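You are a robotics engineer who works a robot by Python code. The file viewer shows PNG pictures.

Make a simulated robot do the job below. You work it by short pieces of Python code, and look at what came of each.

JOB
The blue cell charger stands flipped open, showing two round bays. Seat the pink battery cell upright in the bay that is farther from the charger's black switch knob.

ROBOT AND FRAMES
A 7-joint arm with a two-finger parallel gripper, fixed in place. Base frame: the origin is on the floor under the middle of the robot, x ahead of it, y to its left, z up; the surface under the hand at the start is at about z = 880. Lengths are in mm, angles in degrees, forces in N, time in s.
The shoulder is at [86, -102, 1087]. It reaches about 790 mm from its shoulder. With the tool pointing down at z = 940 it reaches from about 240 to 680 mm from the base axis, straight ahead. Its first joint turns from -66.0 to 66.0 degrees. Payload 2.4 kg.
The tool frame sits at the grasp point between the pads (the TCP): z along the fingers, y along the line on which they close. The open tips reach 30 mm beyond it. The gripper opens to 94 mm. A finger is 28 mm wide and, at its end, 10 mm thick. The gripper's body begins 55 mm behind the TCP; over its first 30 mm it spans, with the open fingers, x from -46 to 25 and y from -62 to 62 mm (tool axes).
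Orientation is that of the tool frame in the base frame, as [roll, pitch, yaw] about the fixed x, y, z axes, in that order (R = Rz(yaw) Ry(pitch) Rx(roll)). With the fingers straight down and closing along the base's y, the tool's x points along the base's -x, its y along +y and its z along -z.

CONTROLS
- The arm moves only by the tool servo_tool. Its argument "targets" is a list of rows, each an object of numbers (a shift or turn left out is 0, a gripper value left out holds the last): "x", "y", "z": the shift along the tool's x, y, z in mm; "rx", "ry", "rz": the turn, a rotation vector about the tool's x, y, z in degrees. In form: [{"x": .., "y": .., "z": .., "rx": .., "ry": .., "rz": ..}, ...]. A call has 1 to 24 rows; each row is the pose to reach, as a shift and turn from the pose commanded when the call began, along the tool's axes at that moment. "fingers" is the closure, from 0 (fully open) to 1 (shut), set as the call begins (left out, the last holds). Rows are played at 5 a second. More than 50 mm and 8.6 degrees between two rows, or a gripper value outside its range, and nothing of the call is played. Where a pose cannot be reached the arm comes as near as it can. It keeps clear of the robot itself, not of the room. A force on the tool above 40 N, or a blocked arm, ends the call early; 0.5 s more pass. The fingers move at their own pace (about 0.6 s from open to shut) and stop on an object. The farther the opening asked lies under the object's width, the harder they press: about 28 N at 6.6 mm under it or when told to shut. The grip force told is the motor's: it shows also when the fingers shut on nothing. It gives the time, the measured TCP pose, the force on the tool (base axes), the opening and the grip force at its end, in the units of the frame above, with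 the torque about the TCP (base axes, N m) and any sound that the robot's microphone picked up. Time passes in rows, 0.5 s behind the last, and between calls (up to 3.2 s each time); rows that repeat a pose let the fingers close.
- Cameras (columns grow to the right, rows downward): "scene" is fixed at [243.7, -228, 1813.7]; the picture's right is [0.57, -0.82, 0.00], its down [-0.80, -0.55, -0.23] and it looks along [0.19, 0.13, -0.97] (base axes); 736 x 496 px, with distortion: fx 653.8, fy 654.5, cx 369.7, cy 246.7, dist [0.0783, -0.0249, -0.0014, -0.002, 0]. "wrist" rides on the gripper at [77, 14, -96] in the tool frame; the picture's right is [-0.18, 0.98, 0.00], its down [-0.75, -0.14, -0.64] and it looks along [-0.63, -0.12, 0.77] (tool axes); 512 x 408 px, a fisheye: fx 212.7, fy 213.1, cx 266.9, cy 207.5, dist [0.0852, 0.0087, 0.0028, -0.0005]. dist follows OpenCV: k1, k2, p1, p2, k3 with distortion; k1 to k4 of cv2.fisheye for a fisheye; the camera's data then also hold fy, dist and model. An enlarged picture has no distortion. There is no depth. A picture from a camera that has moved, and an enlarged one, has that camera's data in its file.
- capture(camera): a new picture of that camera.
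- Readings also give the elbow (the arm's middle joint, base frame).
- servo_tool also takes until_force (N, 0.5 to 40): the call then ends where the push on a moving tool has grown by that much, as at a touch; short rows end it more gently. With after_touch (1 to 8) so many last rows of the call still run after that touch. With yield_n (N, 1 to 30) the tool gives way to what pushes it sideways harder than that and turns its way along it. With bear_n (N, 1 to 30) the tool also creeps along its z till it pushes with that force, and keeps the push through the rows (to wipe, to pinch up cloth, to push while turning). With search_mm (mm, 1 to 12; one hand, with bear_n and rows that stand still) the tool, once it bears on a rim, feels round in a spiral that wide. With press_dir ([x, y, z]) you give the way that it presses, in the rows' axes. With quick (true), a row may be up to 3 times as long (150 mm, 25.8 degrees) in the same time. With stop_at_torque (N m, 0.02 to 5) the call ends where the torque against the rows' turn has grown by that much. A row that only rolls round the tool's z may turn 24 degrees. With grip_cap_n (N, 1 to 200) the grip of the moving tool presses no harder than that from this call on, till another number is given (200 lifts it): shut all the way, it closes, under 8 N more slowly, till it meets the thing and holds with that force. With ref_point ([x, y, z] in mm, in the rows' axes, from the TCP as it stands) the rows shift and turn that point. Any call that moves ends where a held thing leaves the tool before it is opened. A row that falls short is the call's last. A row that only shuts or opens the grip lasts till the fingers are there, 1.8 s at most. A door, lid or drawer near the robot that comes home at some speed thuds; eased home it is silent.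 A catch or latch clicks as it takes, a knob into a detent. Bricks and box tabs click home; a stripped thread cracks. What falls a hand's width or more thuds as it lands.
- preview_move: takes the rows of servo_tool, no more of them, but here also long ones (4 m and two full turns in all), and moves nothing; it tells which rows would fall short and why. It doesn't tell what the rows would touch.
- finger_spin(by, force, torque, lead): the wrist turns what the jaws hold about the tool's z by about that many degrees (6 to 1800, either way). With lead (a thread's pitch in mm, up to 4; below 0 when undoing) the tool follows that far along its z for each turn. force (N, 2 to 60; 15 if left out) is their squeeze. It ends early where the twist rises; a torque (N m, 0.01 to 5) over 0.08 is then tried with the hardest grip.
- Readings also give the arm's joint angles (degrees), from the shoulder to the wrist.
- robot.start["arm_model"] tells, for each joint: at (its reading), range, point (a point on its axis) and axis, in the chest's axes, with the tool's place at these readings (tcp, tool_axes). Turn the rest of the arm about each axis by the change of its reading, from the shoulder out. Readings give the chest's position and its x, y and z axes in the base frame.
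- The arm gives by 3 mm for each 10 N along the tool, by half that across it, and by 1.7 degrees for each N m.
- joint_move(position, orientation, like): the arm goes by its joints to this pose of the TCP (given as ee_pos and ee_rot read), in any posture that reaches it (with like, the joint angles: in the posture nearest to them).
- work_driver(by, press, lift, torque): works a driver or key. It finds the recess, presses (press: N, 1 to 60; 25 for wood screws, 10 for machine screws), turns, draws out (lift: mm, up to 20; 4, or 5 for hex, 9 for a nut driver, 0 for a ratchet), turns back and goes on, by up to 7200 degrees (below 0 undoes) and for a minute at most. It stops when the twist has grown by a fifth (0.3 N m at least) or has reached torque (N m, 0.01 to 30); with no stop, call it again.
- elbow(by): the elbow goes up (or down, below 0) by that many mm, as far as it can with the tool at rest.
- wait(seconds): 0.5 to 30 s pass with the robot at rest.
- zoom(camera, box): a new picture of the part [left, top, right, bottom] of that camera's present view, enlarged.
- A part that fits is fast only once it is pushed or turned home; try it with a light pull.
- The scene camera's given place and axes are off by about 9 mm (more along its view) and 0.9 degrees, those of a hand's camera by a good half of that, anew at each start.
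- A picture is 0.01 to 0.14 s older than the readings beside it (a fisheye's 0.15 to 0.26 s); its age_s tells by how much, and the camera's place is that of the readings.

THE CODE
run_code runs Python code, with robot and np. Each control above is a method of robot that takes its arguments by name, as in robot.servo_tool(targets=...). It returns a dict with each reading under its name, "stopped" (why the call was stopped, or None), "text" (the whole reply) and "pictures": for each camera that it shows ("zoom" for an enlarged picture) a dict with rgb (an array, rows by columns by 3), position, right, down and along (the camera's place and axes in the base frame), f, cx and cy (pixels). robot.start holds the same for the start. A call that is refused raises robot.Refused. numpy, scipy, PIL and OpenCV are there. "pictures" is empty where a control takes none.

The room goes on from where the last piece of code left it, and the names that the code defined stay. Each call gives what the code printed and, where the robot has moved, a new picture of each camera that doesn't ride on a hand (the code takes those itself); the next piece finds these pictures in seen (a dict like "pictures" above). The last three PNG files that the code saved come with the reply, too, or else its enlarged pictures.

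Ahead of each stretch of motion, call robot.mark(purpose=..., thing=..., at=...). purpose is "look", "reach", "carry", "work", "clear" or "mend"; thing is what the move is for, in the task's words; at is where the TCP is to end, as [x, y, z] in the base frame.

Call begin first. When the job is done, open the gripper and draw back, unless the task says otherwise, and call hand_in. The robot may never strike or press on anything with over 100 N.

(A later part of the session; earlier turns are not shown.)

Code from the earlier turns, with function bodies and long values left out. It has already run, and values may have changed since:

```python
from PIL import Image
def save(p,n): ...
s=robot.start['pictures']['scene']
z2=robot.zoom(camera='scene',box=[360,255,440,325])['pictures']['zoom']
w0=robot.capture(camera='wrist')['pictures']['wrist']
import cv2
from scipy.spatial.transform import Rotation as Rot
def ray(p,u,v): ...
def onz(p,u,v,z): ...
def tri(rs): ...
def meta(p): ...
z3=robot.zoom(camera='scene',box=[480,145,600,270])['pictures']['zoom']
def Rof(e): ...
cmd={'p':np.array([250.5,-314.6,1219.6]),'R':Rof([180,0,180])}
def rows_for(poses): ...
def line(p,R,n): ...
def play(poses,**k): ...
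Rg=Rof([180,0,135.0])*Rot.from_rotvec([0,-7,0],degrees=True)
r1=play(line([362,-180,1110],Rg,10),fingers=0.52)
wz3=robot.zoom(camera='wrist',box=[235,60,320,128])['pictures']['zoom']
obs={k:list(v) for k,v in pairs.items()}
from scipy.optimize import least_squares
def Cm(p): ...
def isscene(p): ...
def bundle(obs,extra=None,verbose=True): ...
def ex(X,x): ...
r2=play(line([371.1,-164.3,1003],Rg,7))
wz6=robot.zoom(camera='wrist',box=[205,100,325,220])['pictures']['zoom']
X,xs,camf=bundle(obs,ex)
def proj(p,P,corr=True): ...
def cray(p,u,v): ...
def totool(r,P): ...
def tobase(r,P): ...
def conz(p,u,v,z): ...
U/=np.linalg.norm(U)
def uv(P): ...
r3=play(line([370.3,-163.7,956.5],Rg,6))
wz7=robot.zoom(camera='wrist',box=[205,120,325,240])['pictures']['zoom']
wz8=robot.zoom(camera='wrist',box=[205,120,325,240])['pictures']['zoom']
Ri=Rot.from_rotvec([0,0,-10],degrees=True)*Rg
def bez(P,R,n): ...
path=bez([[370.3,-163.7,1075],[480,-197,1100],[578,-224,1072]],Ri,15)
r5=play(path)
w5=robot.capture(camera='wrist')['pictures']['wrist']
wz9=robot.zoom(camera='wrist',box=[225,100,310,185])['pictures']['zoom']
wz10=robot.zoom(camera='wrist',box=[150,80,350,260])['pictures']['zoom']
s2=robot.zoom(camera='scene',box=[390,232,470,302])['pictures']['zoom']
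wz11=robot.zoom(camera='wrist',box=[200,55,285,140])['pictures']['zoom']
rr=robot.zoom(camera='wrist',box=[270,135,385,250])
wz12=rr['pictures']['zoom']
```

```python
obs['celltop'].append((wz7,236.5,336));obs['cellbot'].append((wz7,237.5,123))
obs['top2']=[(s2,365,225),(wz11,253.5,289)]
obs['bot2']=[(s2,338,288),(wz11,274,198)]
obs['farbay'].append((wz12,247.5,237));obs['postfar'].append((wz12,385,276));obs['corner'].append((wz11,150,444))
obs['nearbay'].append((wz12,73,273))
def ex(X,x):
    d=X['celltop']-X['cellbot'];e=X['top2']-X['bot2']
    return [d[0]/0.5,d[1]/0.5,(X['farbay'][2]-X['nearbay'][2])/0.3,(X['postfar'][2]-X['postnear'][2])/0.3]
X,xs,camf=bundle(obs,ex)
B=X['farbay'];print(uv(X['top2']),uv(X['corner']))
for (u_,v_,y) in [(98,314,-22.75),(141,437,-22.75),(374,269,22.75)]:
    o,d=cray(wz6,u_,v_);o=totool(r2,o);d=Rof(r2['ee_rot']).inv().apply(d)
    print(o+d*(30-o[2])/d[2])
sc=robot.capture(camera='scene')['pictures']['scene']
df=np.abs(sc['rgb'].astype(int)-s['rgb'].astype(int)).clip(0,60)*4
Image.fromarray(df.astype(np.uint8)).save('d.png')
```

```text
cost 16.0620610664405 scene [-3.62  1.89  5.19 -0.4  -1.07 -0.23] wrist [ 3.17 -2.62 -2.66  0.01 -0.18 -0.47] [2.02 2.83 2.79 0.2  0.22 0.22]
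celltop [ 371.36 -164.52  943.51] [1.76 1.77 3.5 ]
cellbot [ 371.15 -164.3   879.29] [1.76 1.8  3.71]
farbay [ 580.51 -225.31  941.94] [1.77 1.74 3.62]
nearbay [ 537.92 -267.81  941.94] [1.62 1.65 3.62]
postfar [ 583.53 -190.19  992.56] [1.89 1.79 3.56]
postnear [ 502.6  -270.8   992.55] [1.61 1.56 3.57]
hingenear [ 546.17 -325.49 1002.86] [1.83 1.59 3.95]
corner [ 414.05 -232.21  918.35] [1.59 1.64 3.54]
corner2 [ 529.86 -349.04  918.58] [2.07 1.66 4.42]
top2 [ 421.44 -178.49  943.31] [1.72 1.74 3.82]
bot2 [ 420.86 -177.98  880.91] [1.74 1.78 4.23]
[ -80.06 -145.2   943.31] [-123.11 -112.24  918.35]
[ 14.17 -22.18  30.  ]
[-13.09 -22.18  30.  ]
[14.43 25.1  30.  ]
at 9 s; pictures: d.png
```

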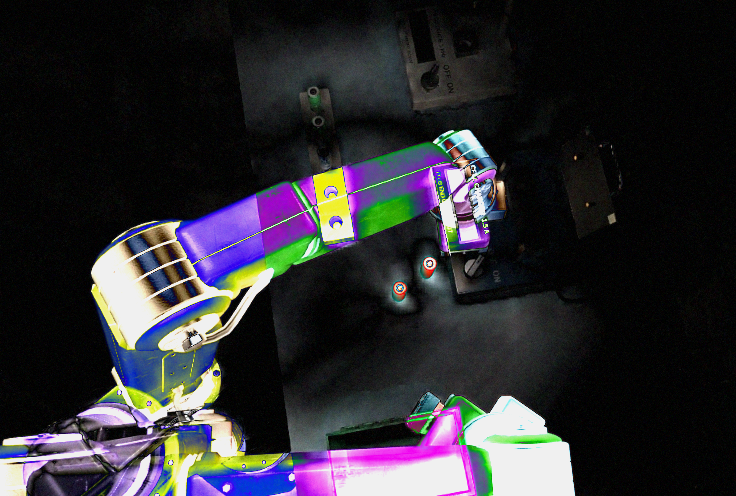

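```python
Rg2=Rof([180,0,130.0])*Rot.from_rotvec([0,-8,0],degrees=True)
robot.mark(purpose='mend',thing='pink battery cell',at=[420.1,-178.6,943])
r6=play(bez([[420,-178.5,1045],[419.8,-178.4,1020],[419.8,-178.4,943.5]],Rg2,11),fingers=0.52)
wz13=robot.zoom(camera='wrist',box=[205,120,325,240])['pictures']['zoom'];meta(wz13);save(wz13,'a.png')
print(totool(r6,X['top2']),proj(wz13,[X['top2'],X['bot2']]))
```

```text
time_s: 11.7
ee_pos: [420.8, -180.2, 943.8]
ee_rot: [-179.8, 7.7, 129.7]
force: [-0.8, 0.2, 0.3]
moment: [0.03, 0.04, 0.02]
width: 45.7
finger_force: 0.1
joint angles: [13.2, 11.8, 27.0, 125.8, -9.9, 20.5, 34.4]
elbow: [272.0, -98.6, 1365.4]
joints allow a turn about the tool's z of: [150.0, -220.0]
chest position: [-1.8, -1.1, 1120.6]
chest axes: [[1.0, 0.0, 0.0], [0.0, 1.0, 0.0], [0.0, 0.0, 1.0]]
{'position': array([ 377.2,  -99.9, 1027.9]), 'right': array([0.87, 0.49, 0.02]), 'down': array([ 0.31, -0.6 ,  0.74]), 'along': array([ 0.37, -0.64, -0.67]), 'f': 851.6, 'cx': 264.4, 'cy': 375.8, 'age_s': 0.195} (512, 512, 3)
[0.96 1.59 0.36] [[235.37 381.99]
 [236.75 144.09]]
at 12 s; pictures: scene, a.png
```

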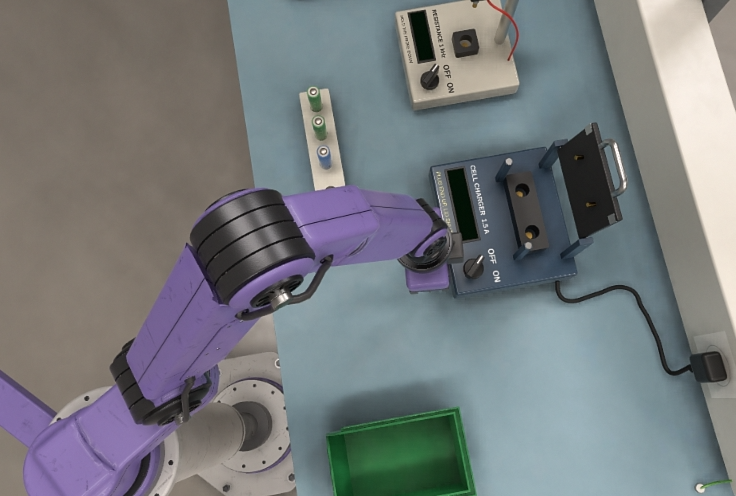

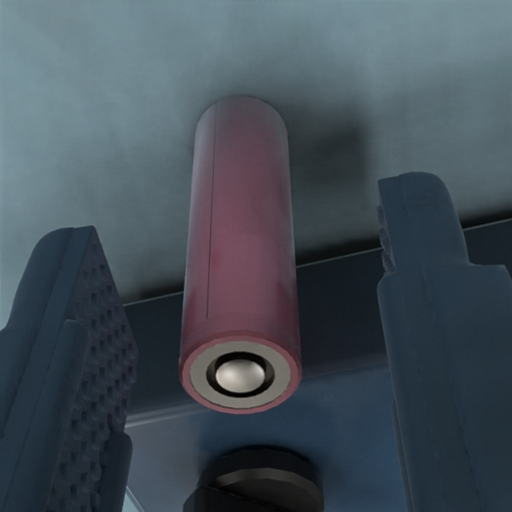

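```python
r7=play([(cmd['p'],cmd['R'])]*3,fingers=1.0,grip_cap_n=200)
wz14=robot.zoom(camera='wrist',box=[205,120,325,240])['pictures']['zoom'];meta(wz14);save(wz14,'a.png')
```

```text
time_s: 13.1
ee_pos: [421.1, -180.7, 943.9]
ee_rot: [-179.9, 7.7, 130.1]
force: [1.0, -0.3, 0.0]
mean force: [-0.04, 0.04, -0.17]
moment: [0.01, -0.01, -0.02]
width: 17.2
finger_force: 28.3
joint angles: [13.4, 11.6, 27.1, 125.8, -9.8, 20.5, 33.8]
elbow: [272.0, -98.6, 1365.4]
joints allow a turn about the tool's z of: [150.0, -220.0]
chest position: [-1.8, -1.1, 1120.6]
chest axes: [[1.0, 0.0, 0.0], [0.0, 1.0, 0.0], [0.0, 0.0, 1.0]]
{'position': array([ 376.7, -101.9, 1028.3]), 'right': array([0.87, 0.49, 0.02]), 'down': array([ 0.32, -0.6 ,  0.74]), 'along': array([ 0.38, -0.63, -0.68]), 'f': 851.6, 'cx': 264.4, 'cy': 375.8, 'age_s': 0.198} (512, 512, 3)
at 13 s; pictures: scene, a.png
```

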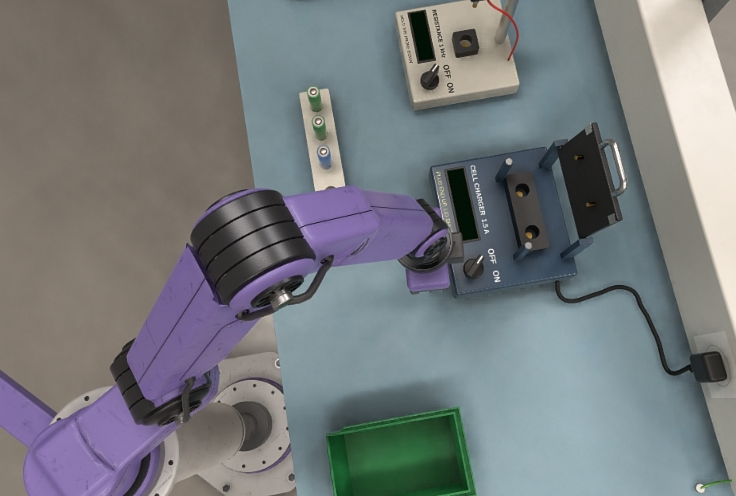

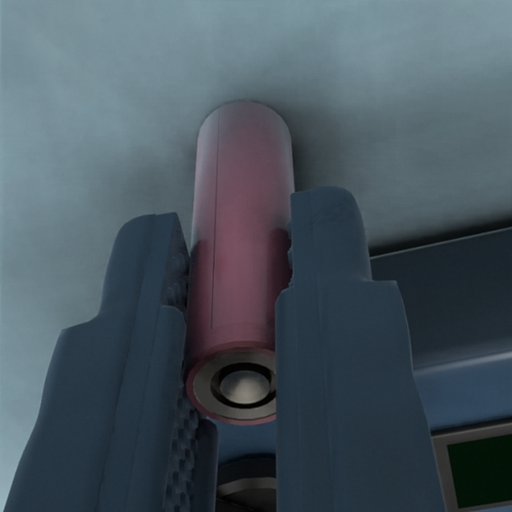

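```python
robot.mark(purpose='carry',thing='pink battery cell to the bay farther from the switch knob',at=[579.8,-226.8,985])
r8=play(line([419.8,-178.4,1005],Rg2,7))
wz15=robot.zoom(camera='wrist',box=[205,120,325,240])['pictures']['zoom'];meta(wz15);save(wz15,'a.png')
```

```text
time_s: 14.8
ee_pos: [421.0, -180.0, 1006.7]
ee_rot: [-179.8, 7.7, 130.2]
force: [0.4, 0.8, -0.8]
moment: [-0.01, 0.0, 0.01]
width: 17.2
finger_force: 28.6
joint angles: [14.1, 10.7, 16.7, 123.3, -6.3, 33.2, 30.1]
elbow: [230.7, -76.8, 1392.8]
joints allow a turn about the tool's z of: [150.0, -220.0]
chest position: [-1.8, -1.1, 1120.6]
chest axes: [[1.0, 0.0, 0.0], [0.0, 1.0, 0.0], [0.0, 0.0, 1.0]]
{'position': array([ 374.6, -103.3, 1090.2]), 'right': array([0.87, 0.49, 0.02]), 'down': array([ 0.32, -0.59,  0.74]), 'along': array([ 0.38, -0.64, -0.67]), 'f': 851.6, 'cx': 264.4, 'cy': 375.8, 'age_s': 0.202} (512, 512, 3)
at 15 s; pictures: scene, a.png
```

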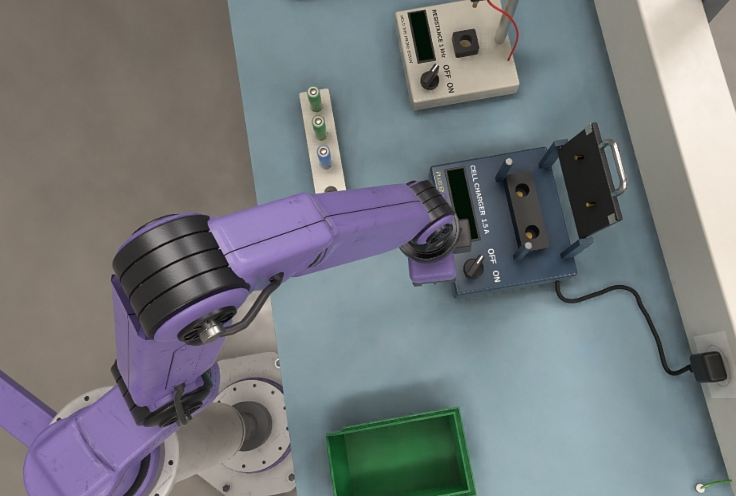

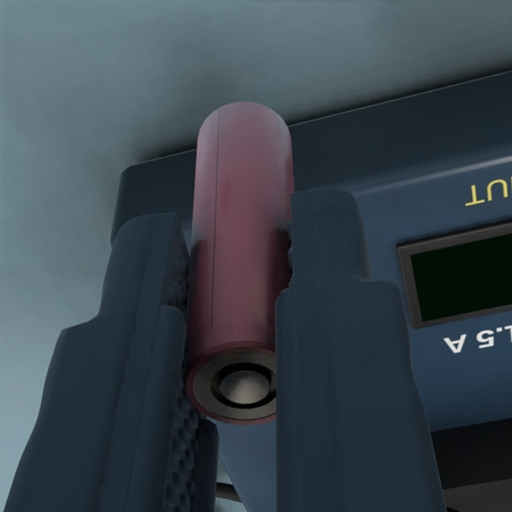

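```python
Ri=Rof([180,0,121.0])*Rot.from_rotvec([0,-7.8,0],degrees=True)
path=bez([[422,-179,1050],[500,-202,1062],[578.5,-226.5,1045]],Ri,14)
r9=play(path)
w9=robot.capture(camera='wrist')['pictures']['wrist'];save(w9,'w5.png')
wz16=robot.zoom(camera='wrist',box=[220,100,305,185])['pictures']['zoom'];meta(wz16);save(wz16,'a.png')
wz17=robot.zoom(camera='wrist',box=[165,90,335,260])['pictures']['zoom'];meta(wz17);save(wz17,'b.png')
```

```text
time_s: 18.0
ee_pos: [580.8, -227.4, 1044.5]
ee_rot: [179.9, 7.7, 121.1]
force: [0.4, 0.1, -1.4]
moment: [-0.02, 0.05, -0.02]
width: 17.2
finger_force: 28.3
joint angles: [13.7, 8.0, 41.0, 72.0, -5.2, 60.9, 39.4]
elbow: [326.9, -112.9, 1320.1]
joints allow a turn about the tool's z of: [140.0, -220.0]
chest position: [-1.8, -1.1, 1120.6]
chest axes: [[1.0, 0.0, 0.0], [0.0, 1.0, 0.0], [0.0, 0.0, 1.0]]
{'position': array([ 545.3, -143.4, 1131.4]), 'right': array([0.94, 0.35, 0.03]), 'down': array([ 0.22, -0.64,  0.74]), 'along': array([ 0.28, -0.68, -0.68]), 'f': 1165.5, 'cx': 282.6, 'cy': 635.5, 'age_s': 0.194} (512, 512, 3)
{'position': array([ 545.3, -143.4, 1131.4]), 'right': array([0.94, 0.35, 0.03]), 'down': array([ 0.22, -0.64,  0.74]), 'along': array([ 0.28, -0.68, -0.68]), 'f': 563.8, 'cx': 311.0, 'cy': 360.1, 'age_s': 0.194} (512, 512, 3)
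at 18 s; pictures: scene, w5.png, a.png, b.png
```

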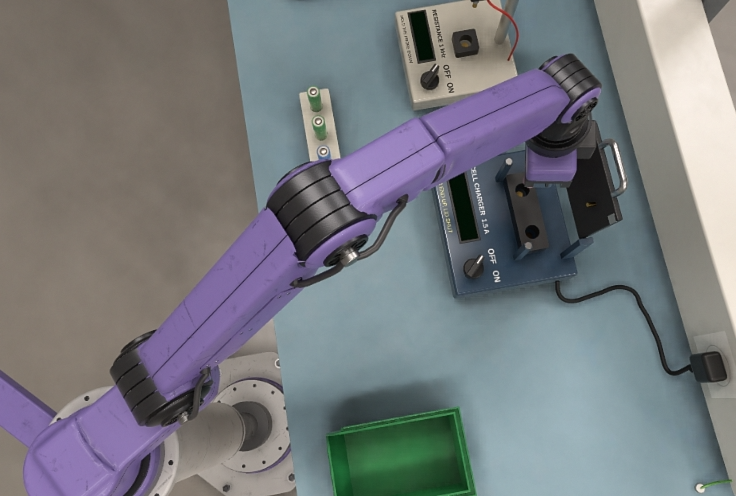

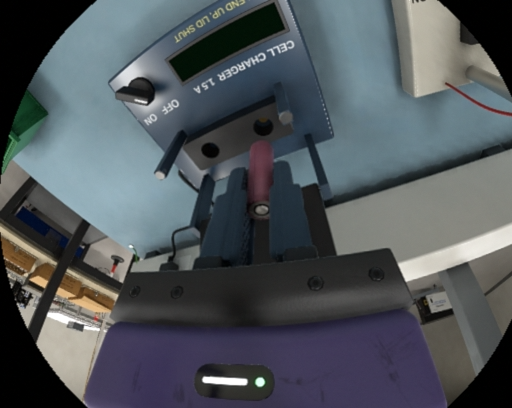

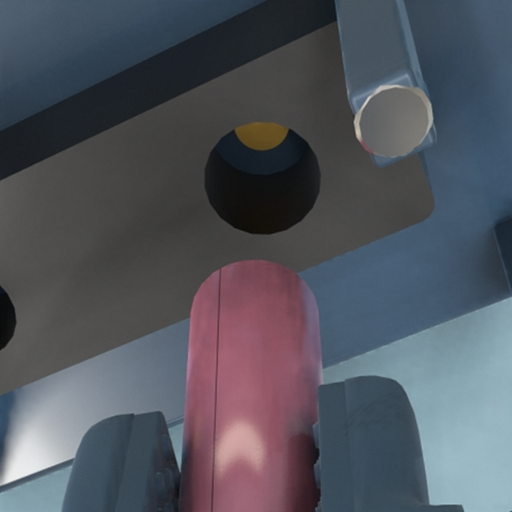

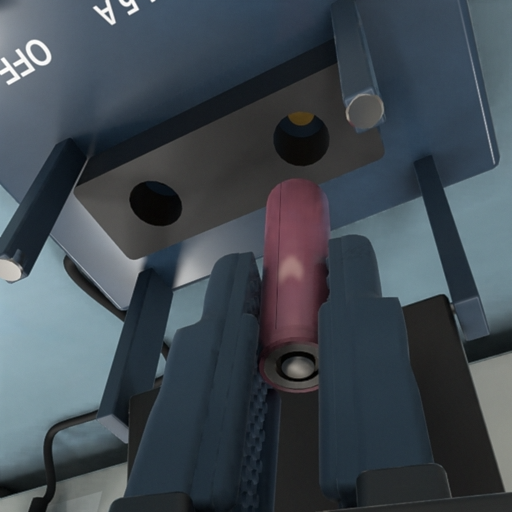

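```python
print(proj(wz16,[X['farbay'],X['postfar']]))
obs['farbay'].append((wz16,262.3,178.5));obs['postfar'].append((wz16,394,121))
obs['nearbay'].append((wz17,155.5,203));obs['postnear'].append((wz17,9,269))
obs['top2'].append((wz13,240.5,372.5));obs['bot2'].append((wz13,241.5,136))
def ex(X,x):
    d=X['celltop']-X['cellbot'];e=X['top2']-X['bot2']
    return [d[0]/0.3,d[1]/0.3,e[0]/0.3,e[1]/0.3,(X['top2'][2]-X['celltop'][2])/0.2,(X['farbay'][2]-X['nearbay'][2])/0.3,(X['postfar'][2]-X['postnear'][2])/0.3]
X,xs,camf=bundle(obs,ex)
print(np.linalg.norm(X['farbay']-X['nearbay']))
def fitcirc(p,pts,z):
    P=np.array([conz(p,a,b,z) for a,b in pts])[:,:2]
    S=least_squares(lambda c:np.linalg.norm(P-c[:2],axis=1)-c[2],np.r_[P.mean(0),9],loss='soft_l1',f_scale=0.1)
    return S.x,np.std(S.fun)
im=wz16['rgb'].astype(float)
g=cv2.GaussianBlur(im,(0,0),1.0)
pink=((g[...,0]-g[...,1])>22)&((g[...,2]-g[...,1])>2)
n,lab=cv2.connectedComponents(pink.astype(np.uint8));m=lab==lab[330,255]
arc=[(c,np.argmax(m[:,c])-0.5) for c in range(194,316,2)]
dark=(g.max(2)<42).astype(np.uint8);n,lab=cv2.connectedComponents(dark);hm=lab==lab[205,262]
hp=[(c,np.nonzero(hm[:,c])[0].max()+0.5) for c in range(215,312,3)]+[(np.nonzero(hm[r_])[0].min()-0.5,r_) for r_ in range(150,215,3)]+[(np.nonzero(hm[r_])[0].max()+0.5,r_) for r_ in range(150,215,3)]+[(262,122),(236,129),(288,128)]*4
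for z in (X['farbay'][2]-2,X['farbay'][2],X['farbay'][2]+2): print('bay',z,fitcirc(wz16,hp,z))
zb=X['bot2'][2]+r9['ee_pos'][2]-r7['ee_pos'][2]
for z in (zb-2,zb,zb+2): print('cell',z,fitcirc(wz16,arc,z))
print('cell by grip',tobase(r9,totool(r6,X['top2'])),tobase(r9,totool(r6,X['bot2'])))
vis=wz16['rgb'].copy()
for a,b in arc+hp: vis[int(b),int(a)]=[0,255,0]
Image.fromarray(vis).save('a.png')
```

```text
[[263.79 179.82]
 [392.86 122.57]]
cost 20.89377514724063 scene [-4.88  2.48  4.93 -0.33 -1.04 -0.26] wrist [ 3.2  -3.29 -3.   -0.02 -0.07 -0.4 ] [1.88 2.62 2.73 0.18 0.18 0.16]
celltop [ 371.44 -163.64  942.86] [1.69 1.65 3.31]
cellbot [ 371.37 -163.43  878.49] [1.69 1.66 3.43]
farbay [ 580.66 -224.29  941.93] [1.64 1.64 3.39]
nearbay [ 537.94 -266.82  941.93] [1.54 1.56 3.39]
postfar [ 583.8  -189.17  992.54] [1.72 1.71 3.33]
postnear [ 502.53 -270.08  992.63] [1.51 1.51 3.33]
hingenear [ 546.38 -324.71 1002.59] [1.73 1.5  3.76]
corner [ 414.26 -231.3   917.76] [1.55 1.55 3.37]
corner2 [ 530.21 -348.28  918.09] [2.01 1.55 4.21]
top2 [ 421.49 -177.33  942.8 ] [1.67 1.63 3.31]
bot2 [ 421.39 -177.22  879.11] [1.67 1.65 3.46]
60.28286863061291
bay 939.9270587753482 (array([ 581.02, -225.51,    9.81]), np.float64(0.07257647278241641))
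bay 941.9270587753482 (array([ 580.67, -224.59,    9.7 ]), np.float64(0.0718148836937673))
bay 943.9270587753482 (array([ 580.31, -223.68,    9.6 ]), np.float64(0.07105333624266941))
cell 977.7068702296257 (array([ 580.27, -228.39,    9.19]), np.float64(0.39094289619832906))
cell 979.7068702296257 (array([ 579.83, -227.21,    9.07]), np.float64(0.3858227458590316))
cell 981.7068702296257 (array([ 579.4 , -226.03,    8.95]), np.float64(0.38070269919980615))
cell by grip [ 581.92 -224.66 1043.51] [ 582.12 -224.37  979.82]
at 18 s; pictures: a.png
```

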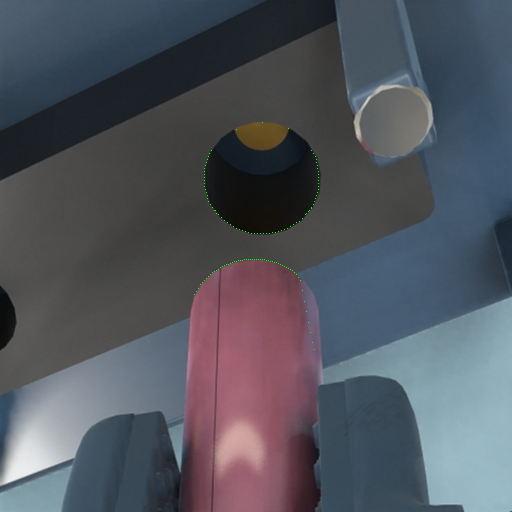

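```python
wz18=robot.zoom(camera='wrist',box=[205,120,325,240])['pictures']['zoom'];meta(wz18)
Image.fromarray(np.hstack([wz14['rgb'][60:450,150:340],wz15['rgb'][60:450,150:340],wz18['rgb'][60:450,150:340]])).resize((1140,780),Image.LANCZOS).save('a.png')
for r_,p in ((r2,wz6),(r3,wz7),(r6,wz13),(r7,wz14),(r8,wz15),(r9,wz16),(r9,wz18),(r1,wz3),(r5,wz11),(robot.start,w0)):
    print(totool(r_,p['position']),Rof(r_['ee_rot']).inv().apply(p['along'])*100)
print(fitcirc(wz16,[a for a in arc if a[0]<298]+[(315,293)]*5,zb))
```

```text
{'position': array([ 545.3, -143.4, 1131.4]), 'right': array([0.94, 0.35, 0.03]), 'down': array([ 0.22, -0.64,  0.74]), 'along': array([ 0.28, -0.68, -0.68]), 'f': 851.6, 'cx': 264.4, 'cy': 375.8, 'age_s': 0.194} (512, 512, 3)
[ 77.06  15.63 -94.75] [-63.19 -11.67  76.63]
[ 77.92  14.99 -95.31] [-63.18 -11.44  76.65]
[ 77.56  17.41 -95.41] [-63.21 -11.79  76.58]
[ 76.77  16.63 -95.58] [-63.03 -11.85  76.72]
[ 76.55  13.74 -94.66] [-63.12 -11.96  76.63]
[ 77.81  13.16 -98.19] [-63.1  -11.62  76.7 ]
[ 77.81  13.16 -98.19] [-63.1  -11.62  76.7 ]
[ 76.61  15.51 -95.98] [-63.06 -11.72  76.72]
[ 74.73  16.22 -96.18] [-62.9  -11.94  76.81]
[ 75.73  15.2  -94.63] [-62.98 -11.74  76.79]
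(array([ 580.31, -227.8 ,    9.75]), np.float64(0.07743315909856763))
at 18 s; pictures: a.png
```

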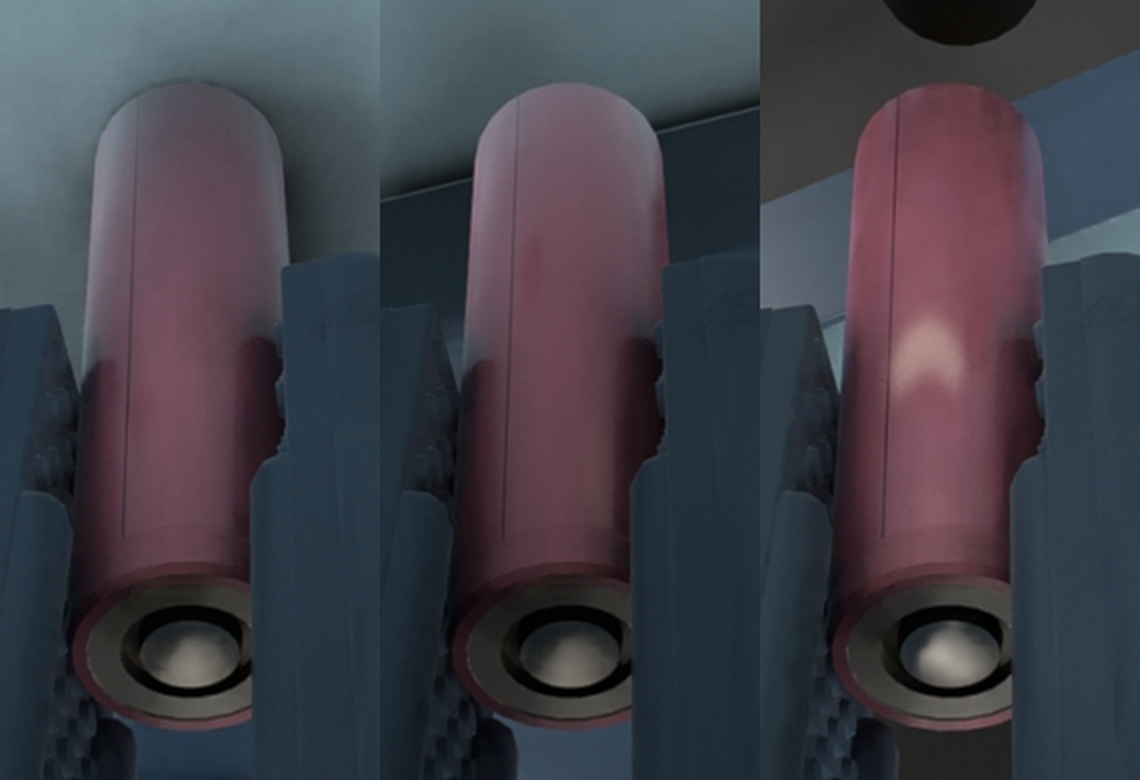

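```python
from scipy.ndimage import map_coordinates
def edgefit(p,c,z,angs,span=1.6,fixr=None):
    g=cv2.GaussianBlur(p['rgb'].astype(float),(0,0),0.8);pts=[]
    for a in np.radians(angs):
        rs=np.linspace(c[2]-span,c[2]+span,65)
        P=np.c_[c[0]+rs*np.cos(a),c[1]+rs*np.sin(a),np.full(len(rs),z)];q=proj(p,P)
        val=np.array([map_coordinates(g[...,k],[q[:,1],q[:,0]],order=1) for k in range(3)]).T
        d=np.linalg.norm(val[4:]-val[:-4],axis=1);pts.append(tuple(q[np.argmax(d)+2]))
    return fitcirc(p,pts,z),pts
for z in (980,982,984):
    (c,e),pts=edgefit(wz16,[579.9-(z-982)*.22,-226.2+(z-982)*.59,9.2],z,np.arange(30,195,4),span=1.0);print('cell',z,c,e)
for z in (941,943,945):
    a=np.r_[conz(wz17,301,138,z)[:2],9.6];b=np.r_[conz(wz17,155.5,203,z)[:2],9.6]
    (c,e),_=edgefit(wz17,a,z,np.arange(0,360,6));(c2,e2),_=edgefit(wz17,b,z,np.arange(0,360,6))
    print('bay',z,c,c2,np.linalg.norm((c-c2)[:2]))
for p,(u_,v_) in ((z2,(366,235)),(s2,(365,225)),(wz3,(245,326)),(wz6,(243,254)),(wz11,(253.5,289)),(wz7,(236.5,336)),(wz13,(240.5,372.5))):
    print('top',edgefit(p,np.r_[conz(p,u_,v_,942.5)[:2],9.2],942.5,np.arange(230,400,5),span=0.7)[0])
for z in (1045,1047): print('top now',edgefit(wz18,np.r_[conz(wz18,245,383,z)[:2],9.2],z,np.arange(200,320,4),span=0.7)[0],conz(wz18,245,383,z))
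print(edgefit(z3,np.r_[conz(z3,299,179.5,942)[:2],9.6],942,np.arange(0,360,6))[0],edgefit(z3,np.r_[conz(z3,338.5,346,942)[:2],9.6],942,np.arange(0,360,6))[0])
```

```text
cell 980 [ 580.06 -227.34    9.41] 0.03625035260809896
cell 982 [ 579.62 -226.16    9.28] 0.03620670595596564
cell 984 [ 579.18 -224.98    9.16] 0.03555815558671655
bay 941 [ 580.82 -224.93    9.77] [ 537.68 -267.85    9.73] 60.853028636306995
bay 943 [ 580.46 -224.02    9.66] [ 537.78 -266.49    9.63] 60.21408895880669
bay 945 [ 580.11 -223.1     9.56] [ 537.88 -265.13    9.52] 59.57807483414839
top (array([ 371.63, -163.51,    8.69]), np.float64(0.24560362808527322))
top (array([ 421.95, -177.91,    8.94]), np.float64(0.13741479392088285))
top (array([ 371.58, -164.4 ,    8.93]), np.float64(0.05296052576161046))
top (array([ 371.5 , -163.91,    9.22]), np.float64(0.050060283290094605))
top (array([ 421.47, -177.9 ,    9.14]), np.float64(0.15837200257140197))
top (array([ 371.77, -164.28,    9.18]), np.float64(0.23563156836336197))
top (array([ 421.73, -177.81,    9.1 ]), np.float64(0.06698018925850242))
top now (array([ 580.26, -228.33,    9.  ]), np.float64(0.2902625642577976)) [ 579.94 -227.53 1045.  ]
top now (array([ 579.49, -226.26,    8.78]), np.float64(0.1910073337723085)) [ 579.17 -225.45 1047.  ]
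(array([ 580.78, -224.02,    9.69]), np.float64(0.0920031661321984)) (array([ 538.13, -266.61,    9.68]), np.float64(0.14688605780453562))
at 18 s; pictures: none, as the robot has not moved
```

```python
r10=play(line([579.5,-224.9,1009.5],Ri,6))
wz19=robot.zoom(camera='wrist',box=[220,100,305,185])['pictures']['zoom'];meta(wz19);save(wz19,'a.png')
wz20=robot.zoom(camera='wrist',box=[165,90,335,260])['pictures']['zoom'];meta(wz20);save(wz20,'b.png')
```

```text
time_s: 19.7
ee_pos: [580.6, -225.4, 1009.8]
ee_rot: [179.9, 7.7, 121.1]
force: [0.2, -0.3, 0.5]
moment: [0.01, -0.01, 0.0]
width: 17.2
finger_force: 27.8
joint angles: [13.3, 8.3, 43.9, 74.6, -5.6, 55.4, 40.1]
elbow: [336.0, -110.8, 1310.3]
joints allow a turn about the tool's z of: [140.0, -220.0]
chest position: [-1.8, -1.1, 1120.6]
chest axes: [[1.0, 0.0, 0.0], [0.0, 1.0, 0.0], [0.0, 0.0, 1.0]]
{'position': array([ 548.1, -141.4, 1095.7]), 'right': array([0.94, 0.35, 0.03]), 'down': array([ 0.22, -0.64,  0.74]), 'along': array([ 0.28, -0.68, -0.67]), 'f': 1165.5, 'cx': 282.6, 'cy': 635.5, 'age_s': 0.181} (512, 512, 3)
{'position': array([ 548.1, -141.4, 1095.7]), 'right': array([0.94, 0.35, 0.03]), 'down': array([ 0.22, -0.64,  0.74]), 'along': array([ 0.28, -0.68, -0.67]), 'f': 563.8, 'cx': 311.0, 'cy': 360.1, 'age_s': 0.181} (512, 512, 3)
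at 20 s; pictures: scene, a.png, b.png
```

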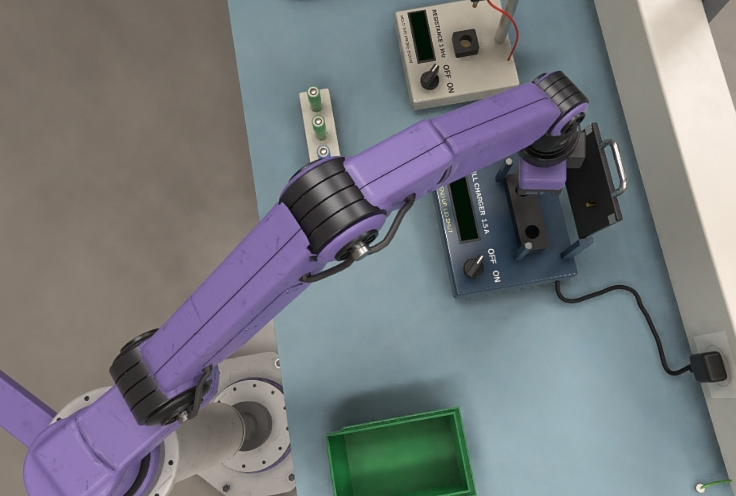

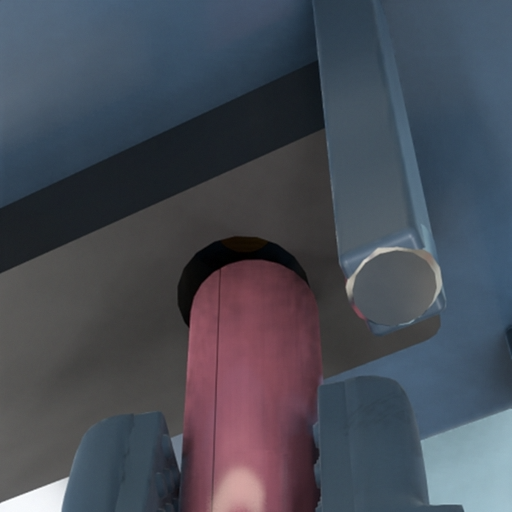

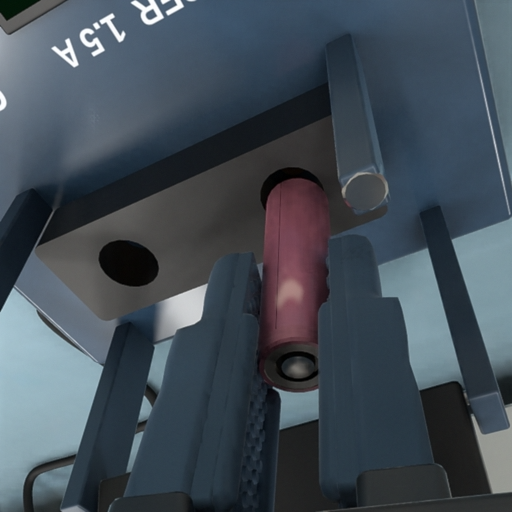

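```python
zc=wz19['position'][2]-(1131.4-983.5)
(cc,e),pts=edgefit(wz19,np.r_[conz(wz19,254,320,zc)[:2],9.2],zc,np.arange(30,195,4),span=0.7);print('cell',zc,cc,e)
for z in (941,942,943,944):
    (c,e),p2=edgefit(wz19,np.r_[conz(wz19,244,299,z)[:2],9.6],z,np.arange(50,225,4),span=0.7)
    (c2,e2),_=edgefit(wz20,np.r_[conz(wz20,129,263,z)[:2],9.6],z,np.arange(0,360,6))
    print('bay',z,c,e,c2,np.linalg.norm((c-c2)[:2]),'shift',(c-cc)[:2])
vis=wz19['rgb'].copy()
for a,b in pts+p2: vis[int(round(b)),int(round(a))]=[0,255,0]
Image.fromarray(vis[200:380,150:350]).resize((800,720)).save('a.png')
```

```text
cell 947.8 [ 581.68 -223.69    9.21] 0.04445255979139877
bay 941 [ 580.5  -225.04    9.85] 0.1341779281793997 [ 536.97 -268.31    9.81] 61.37442957832022 shift [-1.18 -1.35]
bay 942 [ 580.3  -224.46    9.79] 0.1248773930524038 [ 537.06 -267.46    9.75] 60.98075455911329 shift [-1.38 -0.78]
bay 943 [ 580.1  -223.89    9.72] 0.10918494748806878 [ 537.13 -266.6     9.69] 60.589155224022846 shift [-1.58 -0.2 ]
bay 944 [ 579.9  -223.31    9.66] 0.10691595002670293 [ 537.21 -265.74    9.62] 60.19194645611313 shift [-1.78  0.38]
at 20 s; pictures: a.png
```

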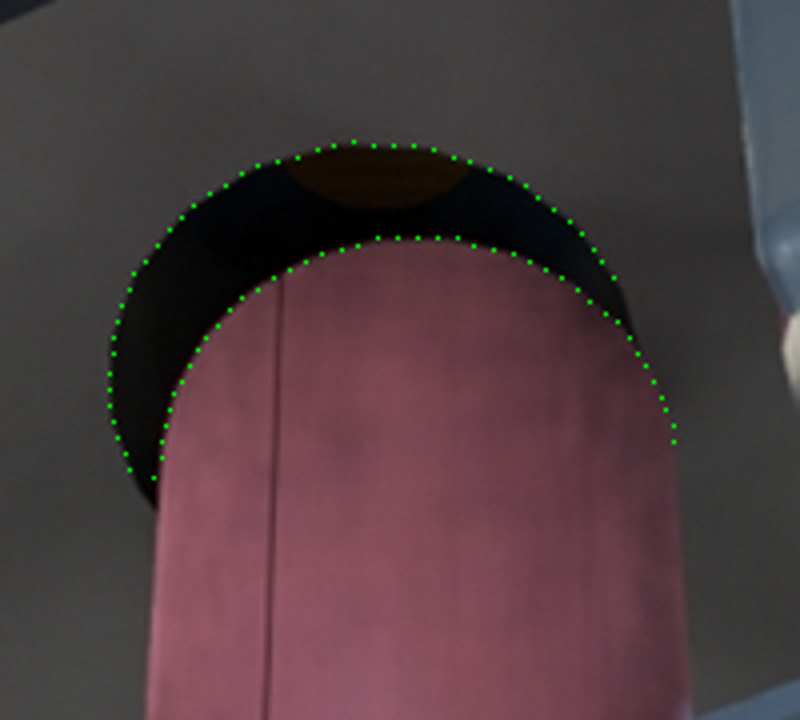

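```python
r11=play(line(cmd['p']+[-1.75,0.5,-0.8],Ri,2))
def measure():
    a=robot.zoom(camera='wrist',box=[220,100,305,185])['pictures']['zoom']
    b=robot.zoom(camera='wrist',box=[165,90,335,260])['pictures']['zoom']
    zc=a['position'][2]-(1131.4-983.5)
    (cc,e),pts=edgefit(a,np.r_[conz(a,254,320,zc)[:2],9.2],zc,np.arange(30,195,4),span=0.5);print('cell',zc,cc,e)
    for z in zc-np.array([5,4,3,2,1,0]):
        c2=np.r_[conz(b,131,265,z)[:2],9.6]
        for sp in (2.5,1.2): (c2,e2),_=edgefit(b,c2,z,np.arange(0,360,6),span=sp)
        g=cv2.GaussianBlur(a['rgb'].astype(float),(0,0),0.8).sum(2);p2=[]
        for col in range(200,300,3):
            ref=g[205:215,col].mean();idx=np.nonzero(g[215:310,col]<0.62*ref)[0]
            if len(idx): p2.append((col,215+idx[0]-0.5))
        c,e=fitcirc(a,p2,z)
        print('bay gap',round(zc-z,1),c,round(e,2),c2,np.linalg.norm((c-c2)[:2]).round(2),'shift',(c-cc)[:2])
    vis=a['rgb'].copy()
    for x_,y_ in pts+p2: vis[int(round(y_)),int(round(x_))]=[0,255,0]
    Image.fromarray(vis[200:380,150:350]).resize((800,720)).save('a.png');save(b,'b.png')
measure()
```

```text
time_s: 20.4
ee_pos: [579.5, -226.1, 1009.0]
ee_rot: [179.9, 7.7, 121.1]
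force: [0.2, -0.1, -0.6]
moment: [0.0, 0.01, -0.01]
width: 17.2
finger_force: 28.4
joint angles: [13.3, 8.3, 43.6, 75.4, -5.6, 54.9, 40.2]
elbow: [336.6, -110.1, 1309.4]
joints allow a turn about the tool's z of: [140.0, -220.0]
chest position: [-1.8, -1.1, 1120.6]
chest axes: [[1.0, 0.0, 0.0], [0.0, 1.0, 0.0], [0.0, 0.0, 1.0]]
cell 946.5999999999999 [ 579.97 -224.72    9.19] 0.036928616152702966
bay gap 5.0 [ 579.27 -226.05    9.81] 0.05 [ 536.12 -268.97    9.7 ] 60.86 shift [-0.7  -1.33]
bay gap 4.0 [ 579.06 -225.46    9.75] 0.05 [ 536.2  -268.11    9.63] 60.46 shift [-0.91 -0.74]
bay gap 3.0 [ 578.86 -224.88    9.68] 0.05 [ 536.28 -267.24    9.57] 60.06 shift [-1.11 -0.16]
bay gap 2.0 [ 578.65 -224.3     9.62] 0.05 [ 536.36 -266.38    9.51] 59.66 shift [-1.31  0.42]
bay gap 1.0 [ 578.45 -223.72    9.55] 0.05 [ 536.43 -265.52    9.44] 59.27 shift [-1.52  1.  ]
bay gap 0.0 [ 578.24 -223.14    9.49] 0.05 [ 536.51 -264.65    9.38] 58.86 shift [-1.72  1.58]
at 20 s; pictures: scene, a.png, b.png
```

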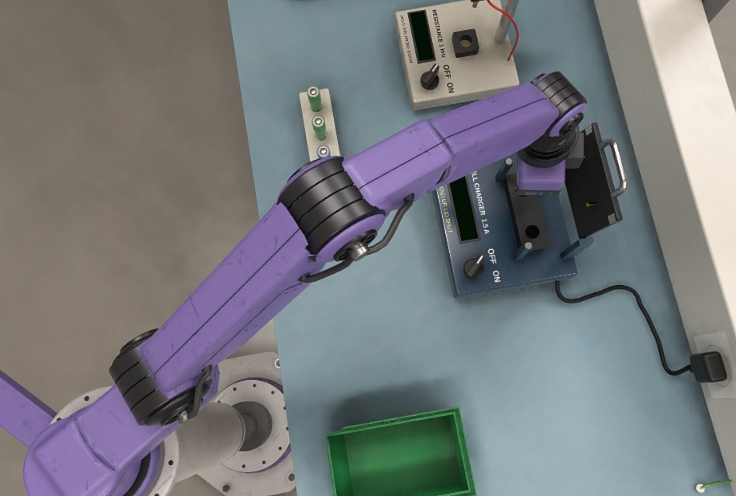

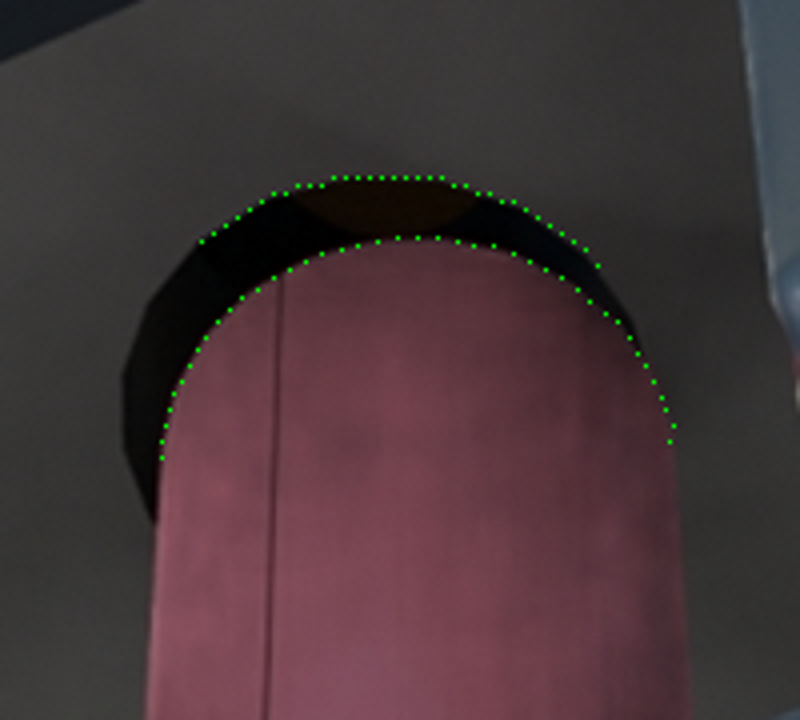

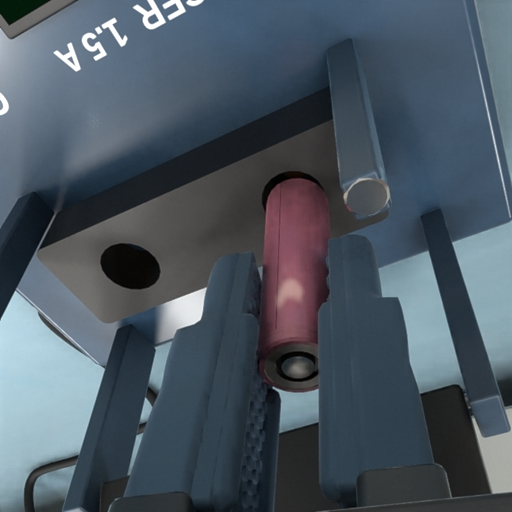

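```python
p0=cmd['p']+[-1.15,0,0]
dz=[0.3,0.8,1.6,2.6,3.8,5.5,8,11,14,17,19.5,21.5,23,24.2,25.2,26.2,27.2,28.2,29.2]
r12=play([(p0-[0,0,d],Ri) for d in dz],until_force=4)
wz21=robot.zoom(camera='wrist',box=[165,90,335,260])['pictures']['zoom'];meta(wz21);save(wz21,'b.png')
wz22=robot.zoom(camera='wrist',box=[220,110,305,195])['pictures']['zoom'];save(wz22,'a.png')
```

```text
time_s: 22.3
ee_pos: [577.0, -226.2, 1006.8]
ee_rot: [179.9, 7.7, 121.1]
force: [0.2, 0.4, 0.2]
moment: [0.02, 0.0, -0.01]
width: 17.2
finger_force: 28.1
joint angles: [13.3, 8.5, 43.5, 76.4, -5.6, 54.1, 40.1]
elbow: [334.4, -114.5, 1315.1]
joints allow a turn about the tool's z of: [140.0, -220.0]
chest position: [-1.8, -1.1, 1120.6]
chest axes: [[1.0, 0.0, 0.0], [0.0, 1.0, 0.0], [0.0, 0.0, 1.0]]
stopped in row 7: the force on the tool changed by as much as was asked; the commanded pose now lies on the row's line, as far along as the tool got
{'position': array([ 544. , -141.9, 1090.2]), 'right': array([0.94, 0.35, 0.03]), 'down': array([ 0.22, -0.64,  0.74]), 'along': array([ 0.28, -0.68, -0.68]), 'f': 563.8, 'cx': 311.0, 'cy': 360.1, 'age_s': 0.188} (512, 512, 3)
at 22 s; pictures: scene, b.png, a.png
```

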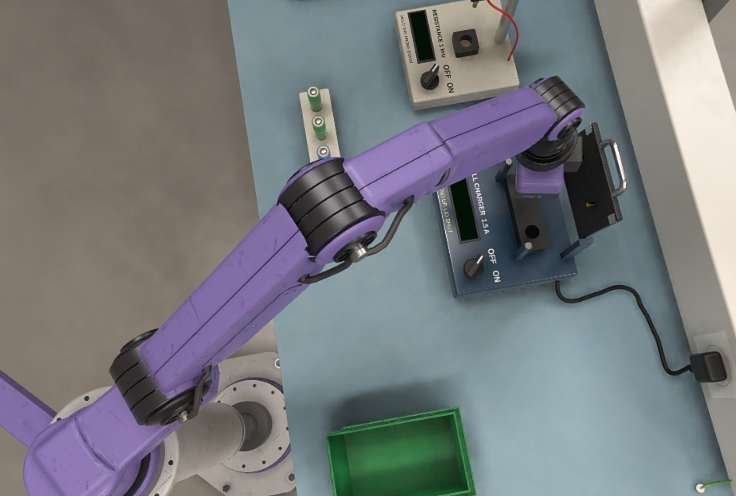

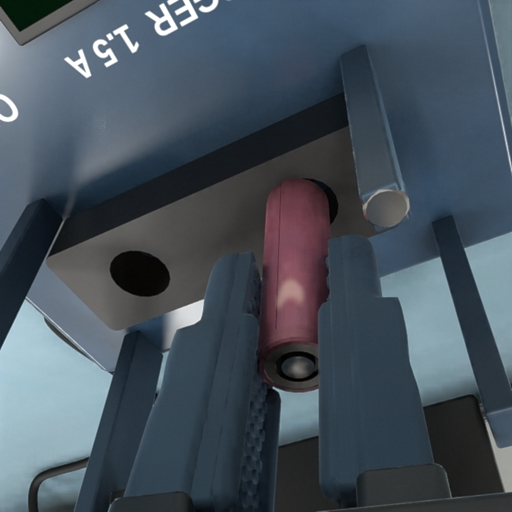

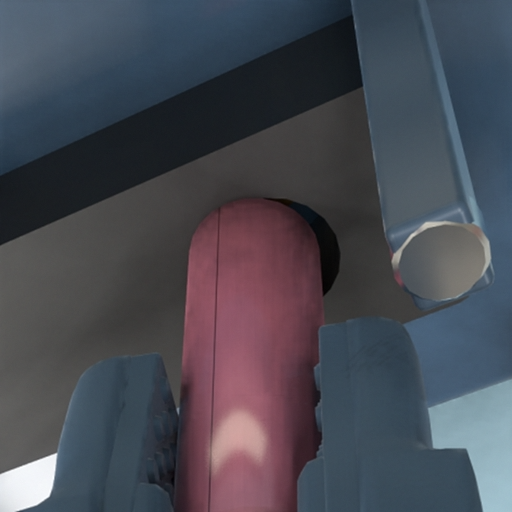

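```python
def meas2(a,b,hc,angs,nb=(140,273)):
    zc=a['position'][2]-(1131.4-983.5)
    (cc,e),pts=edgefit(a,np.r_[conz(a,254,260,zc)[:2],9.2],zc,np.arange(30,195,4),span=0.6);print('cell',zc,cc,e)
    for z in zc-np.array([1,0.5,0]):
        c2=np.r_[conz(b,*nb,z)[:2],9.6]
        for sp in (2.5,1.2): (c2,e2),_=edgefit(b,c2,z,np.arange(0,360,6),span=sp)
        P=np.array([conz(a,*q,z)[:2] for q in hc])
        c=least_squares(lambda c:np.linalg.norm(P-c,axis=1)-9.64,cc[:2]).x
        print(zc-z,c,c2,np.linalg.norm(c-c2[:2]),'shift',c-cc[:2],'via near bay',c2[:2]+60*U[:2]-cc[:2])
meas2(wz22,wz21,[(280,198.5),(303,204),(322,217),(335,236),(340,258),(335,280),(325,295)],None)
Image.fromarray(wz22['rgb'][160:340,170:370]).resize((800,720),Image.BICUBIC).point(lambda v:min(255,v*2)).save('a.png')
print(p0)
```

```text
cell 942.3 [ 577.87 -223.95    9.29] 0.26406955728309006
1.0 [ 580.61 -223.88] [ 537.57 -266.33    9.61] 60.44887160108641 shift [2.73 0.08] via near bay [ 2.33 -0.15]
0.5 [ 580.46 -223.61] [ 537.6  -265.9     9.58] 60.20633485306059 shift [2.59 0.34] via near bay [2.36 0.28]
0.0 [ 580.31 -223.35] [ 537.63 -265.46    9.55] 59.96373297275216 shift [2.44 0.61] via near bay [2.38 0.72]
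[ 576.6 -224.4 1008.7]
at 22 s; pictures: a.png
```

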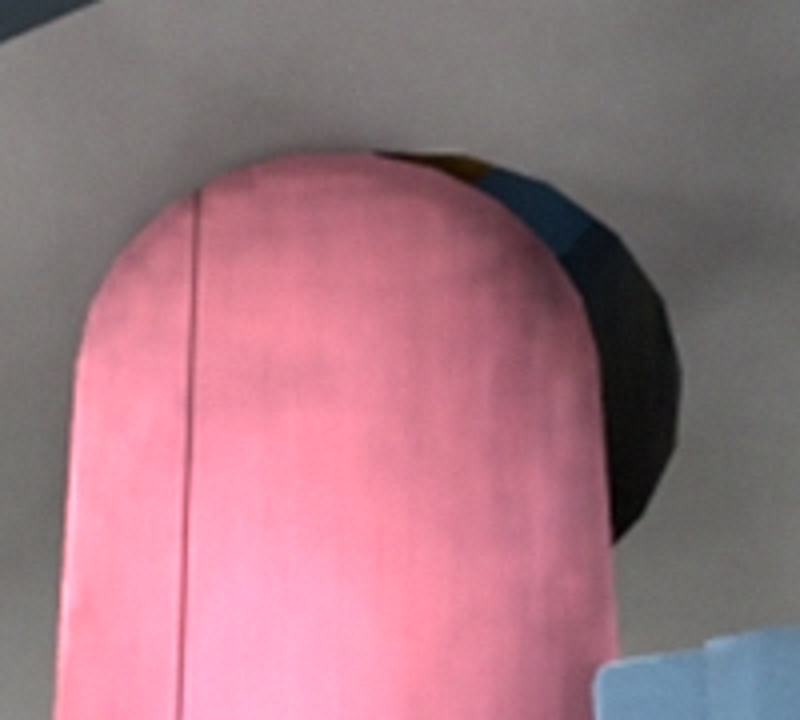

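```python
cmd['R']=Ri
pd=[float(a) for a in Ri.inv().apply([0,0,-1])]
p0=cmd['p'].copy();sh=np.array([2.45,0.45,0])
r13=play([(p0+sh*f,Ri) for f in (0.25,0.5,0.7,0.85,1,1,1)],bear_n=2.5,press_dir=pd)
cmd['p']=np.array(r13['ee_pos']);cmd['R']=Ri
wz21=robot.zoom(camera='wrist',box=[165,90,335,260])['pictures']['zoom'];meta(wz21);save(wz21,'b.png')
wz22=robot.zoom(camera='wrist',box=[220,110,305,195])['pictures']['zoom'];save(wz22,'a.png')
```

```text
time_s: 23.9
ee_pos: [579.2, -225.6, 1003.2]
ee_rot: [179.9, 7.7, 121.1]
force: [0.3, 0.6, -0.5]
mean force: [0.66, -0.29, -0.57]
moment: [-0.02, 0.01, 0.0]
width: 17.2
finger_force: 28.1
joint angles: [13.2, 8.4, 44.1, 75.8, -5.7, 54.0, 40.3]
elbow: [337.5, -113.8, 1310.3]
joints allow a turn about the tool's z of: [140.0, -220.0]
chest position: [-1.8, -1.1, 1120.6]
chest axes: [[1.0, 0.0, 0.0], [0.0, 1.0, 0.0], [0.0, 0.0, 1.0]]
{'position': array([ 546.1, -140.6, 1088.4]), 'right': array([0.94, 0.35, 0.03]), 'down': array([ 0.22, -0.64,  0.74]), 'along': array([ 0.28, -0.68, -0.67]), 'f': 563.8, 'cx': 311.0, 'cy': 360.1, 'age_s': 0.192} (512, 512, 3)
at 24 s; pictures: scene, b.png, a.png
```

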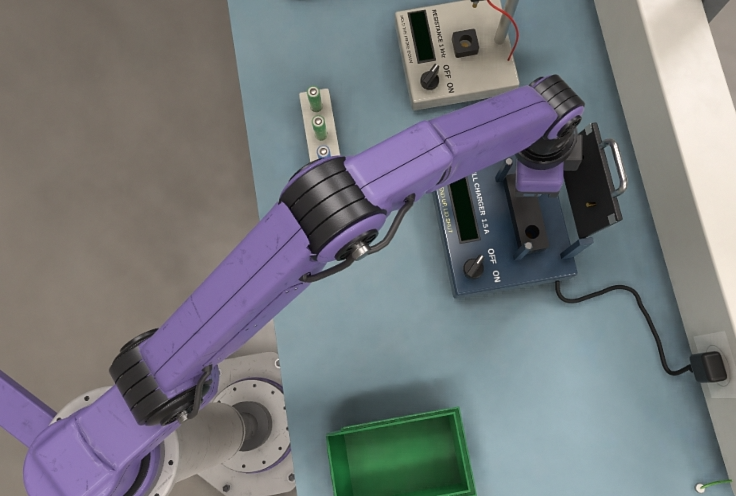

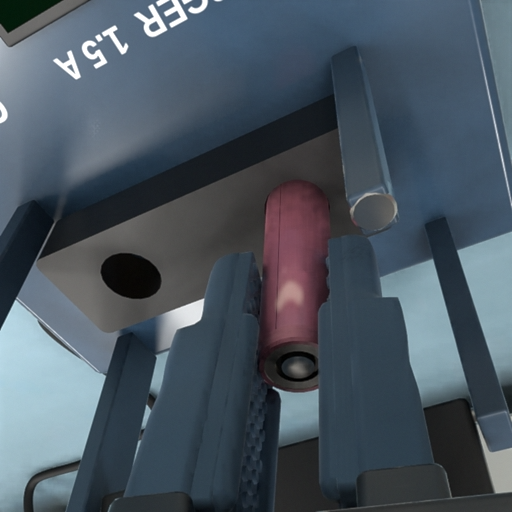

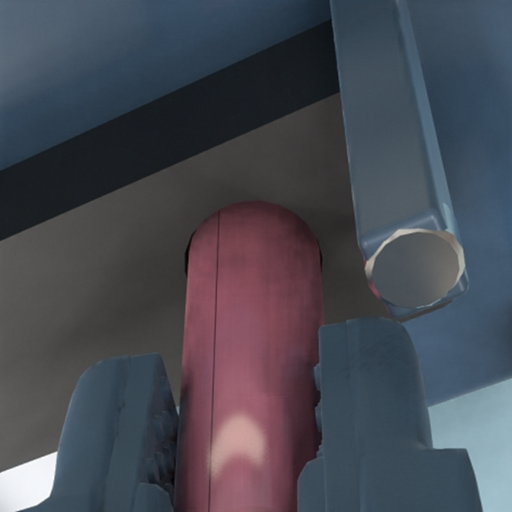

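```python
p0=cmd['p'].copy()
dz=[1.5,4,7,10,13,15.5,17.3,18.5,19.5,20.4,21.3,22.2,23.1,24,25]
r14=play([(p0-[0,0,d],Ri) for d in dz],until_force=6)
cmd['R']=Ri
wz23=robot.zoom(camera='wrist',box=[165,100,335,270])['pictures']['zoom'];meta(wz23);save(wz23,'b.png')
wz24=robot.zoom(camera='wrist',box=[220,130,305,215])['pictures']['zoom'];save(wz24,'a.png')
save(robot.zoom(camera='scene',box=[480,110,640,270])['pictures']['zoom'],'c.png')
```

```text
time_s: 27.2
ee_pos: [580.2, -224.7, 983.5]
ee_rot: [-179.9, 7.7, 121.2]
force: [0.5, 0.1, 0.0]
moment: [-0.02, 0.02, -0.02]
width: 17.2
finger_force: 27.8
joint angles: [13.0, 8.5, 46.1, 76.6, -6.1, 51.4, 40.9]
elbow: [343.0, -114.7, 1302.4]
joints allow a turn about the tool's z of: [140.0, -220.0]
chest position: [-1.8, -1.1, 1120.6]
chest axes: [[1.0, 0.0, 0.0], [0.0, 1.0, 0.0], [0.0, 0.0, 1.0]]
stopped in row 14: the force on the tool changed by as much as was asked; the commanded pose now lies on the row's line, as far along as the tool got
{'position': array([ 547.1, -140.2, 1068. ]), 'right': array([0.94, 0.35, 0.02]), 'down': array([ 0.22, -0.64,  0.74]), 'along': array([ 0.28, -0.69, -0.67]), 'f': 571.7, 'cx': 311.0, 'cy': 328.7, 'age_s': 0.183} (512, 512, 3)
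at 27 s; pictures: scene, b.png, a.png, c.png
```

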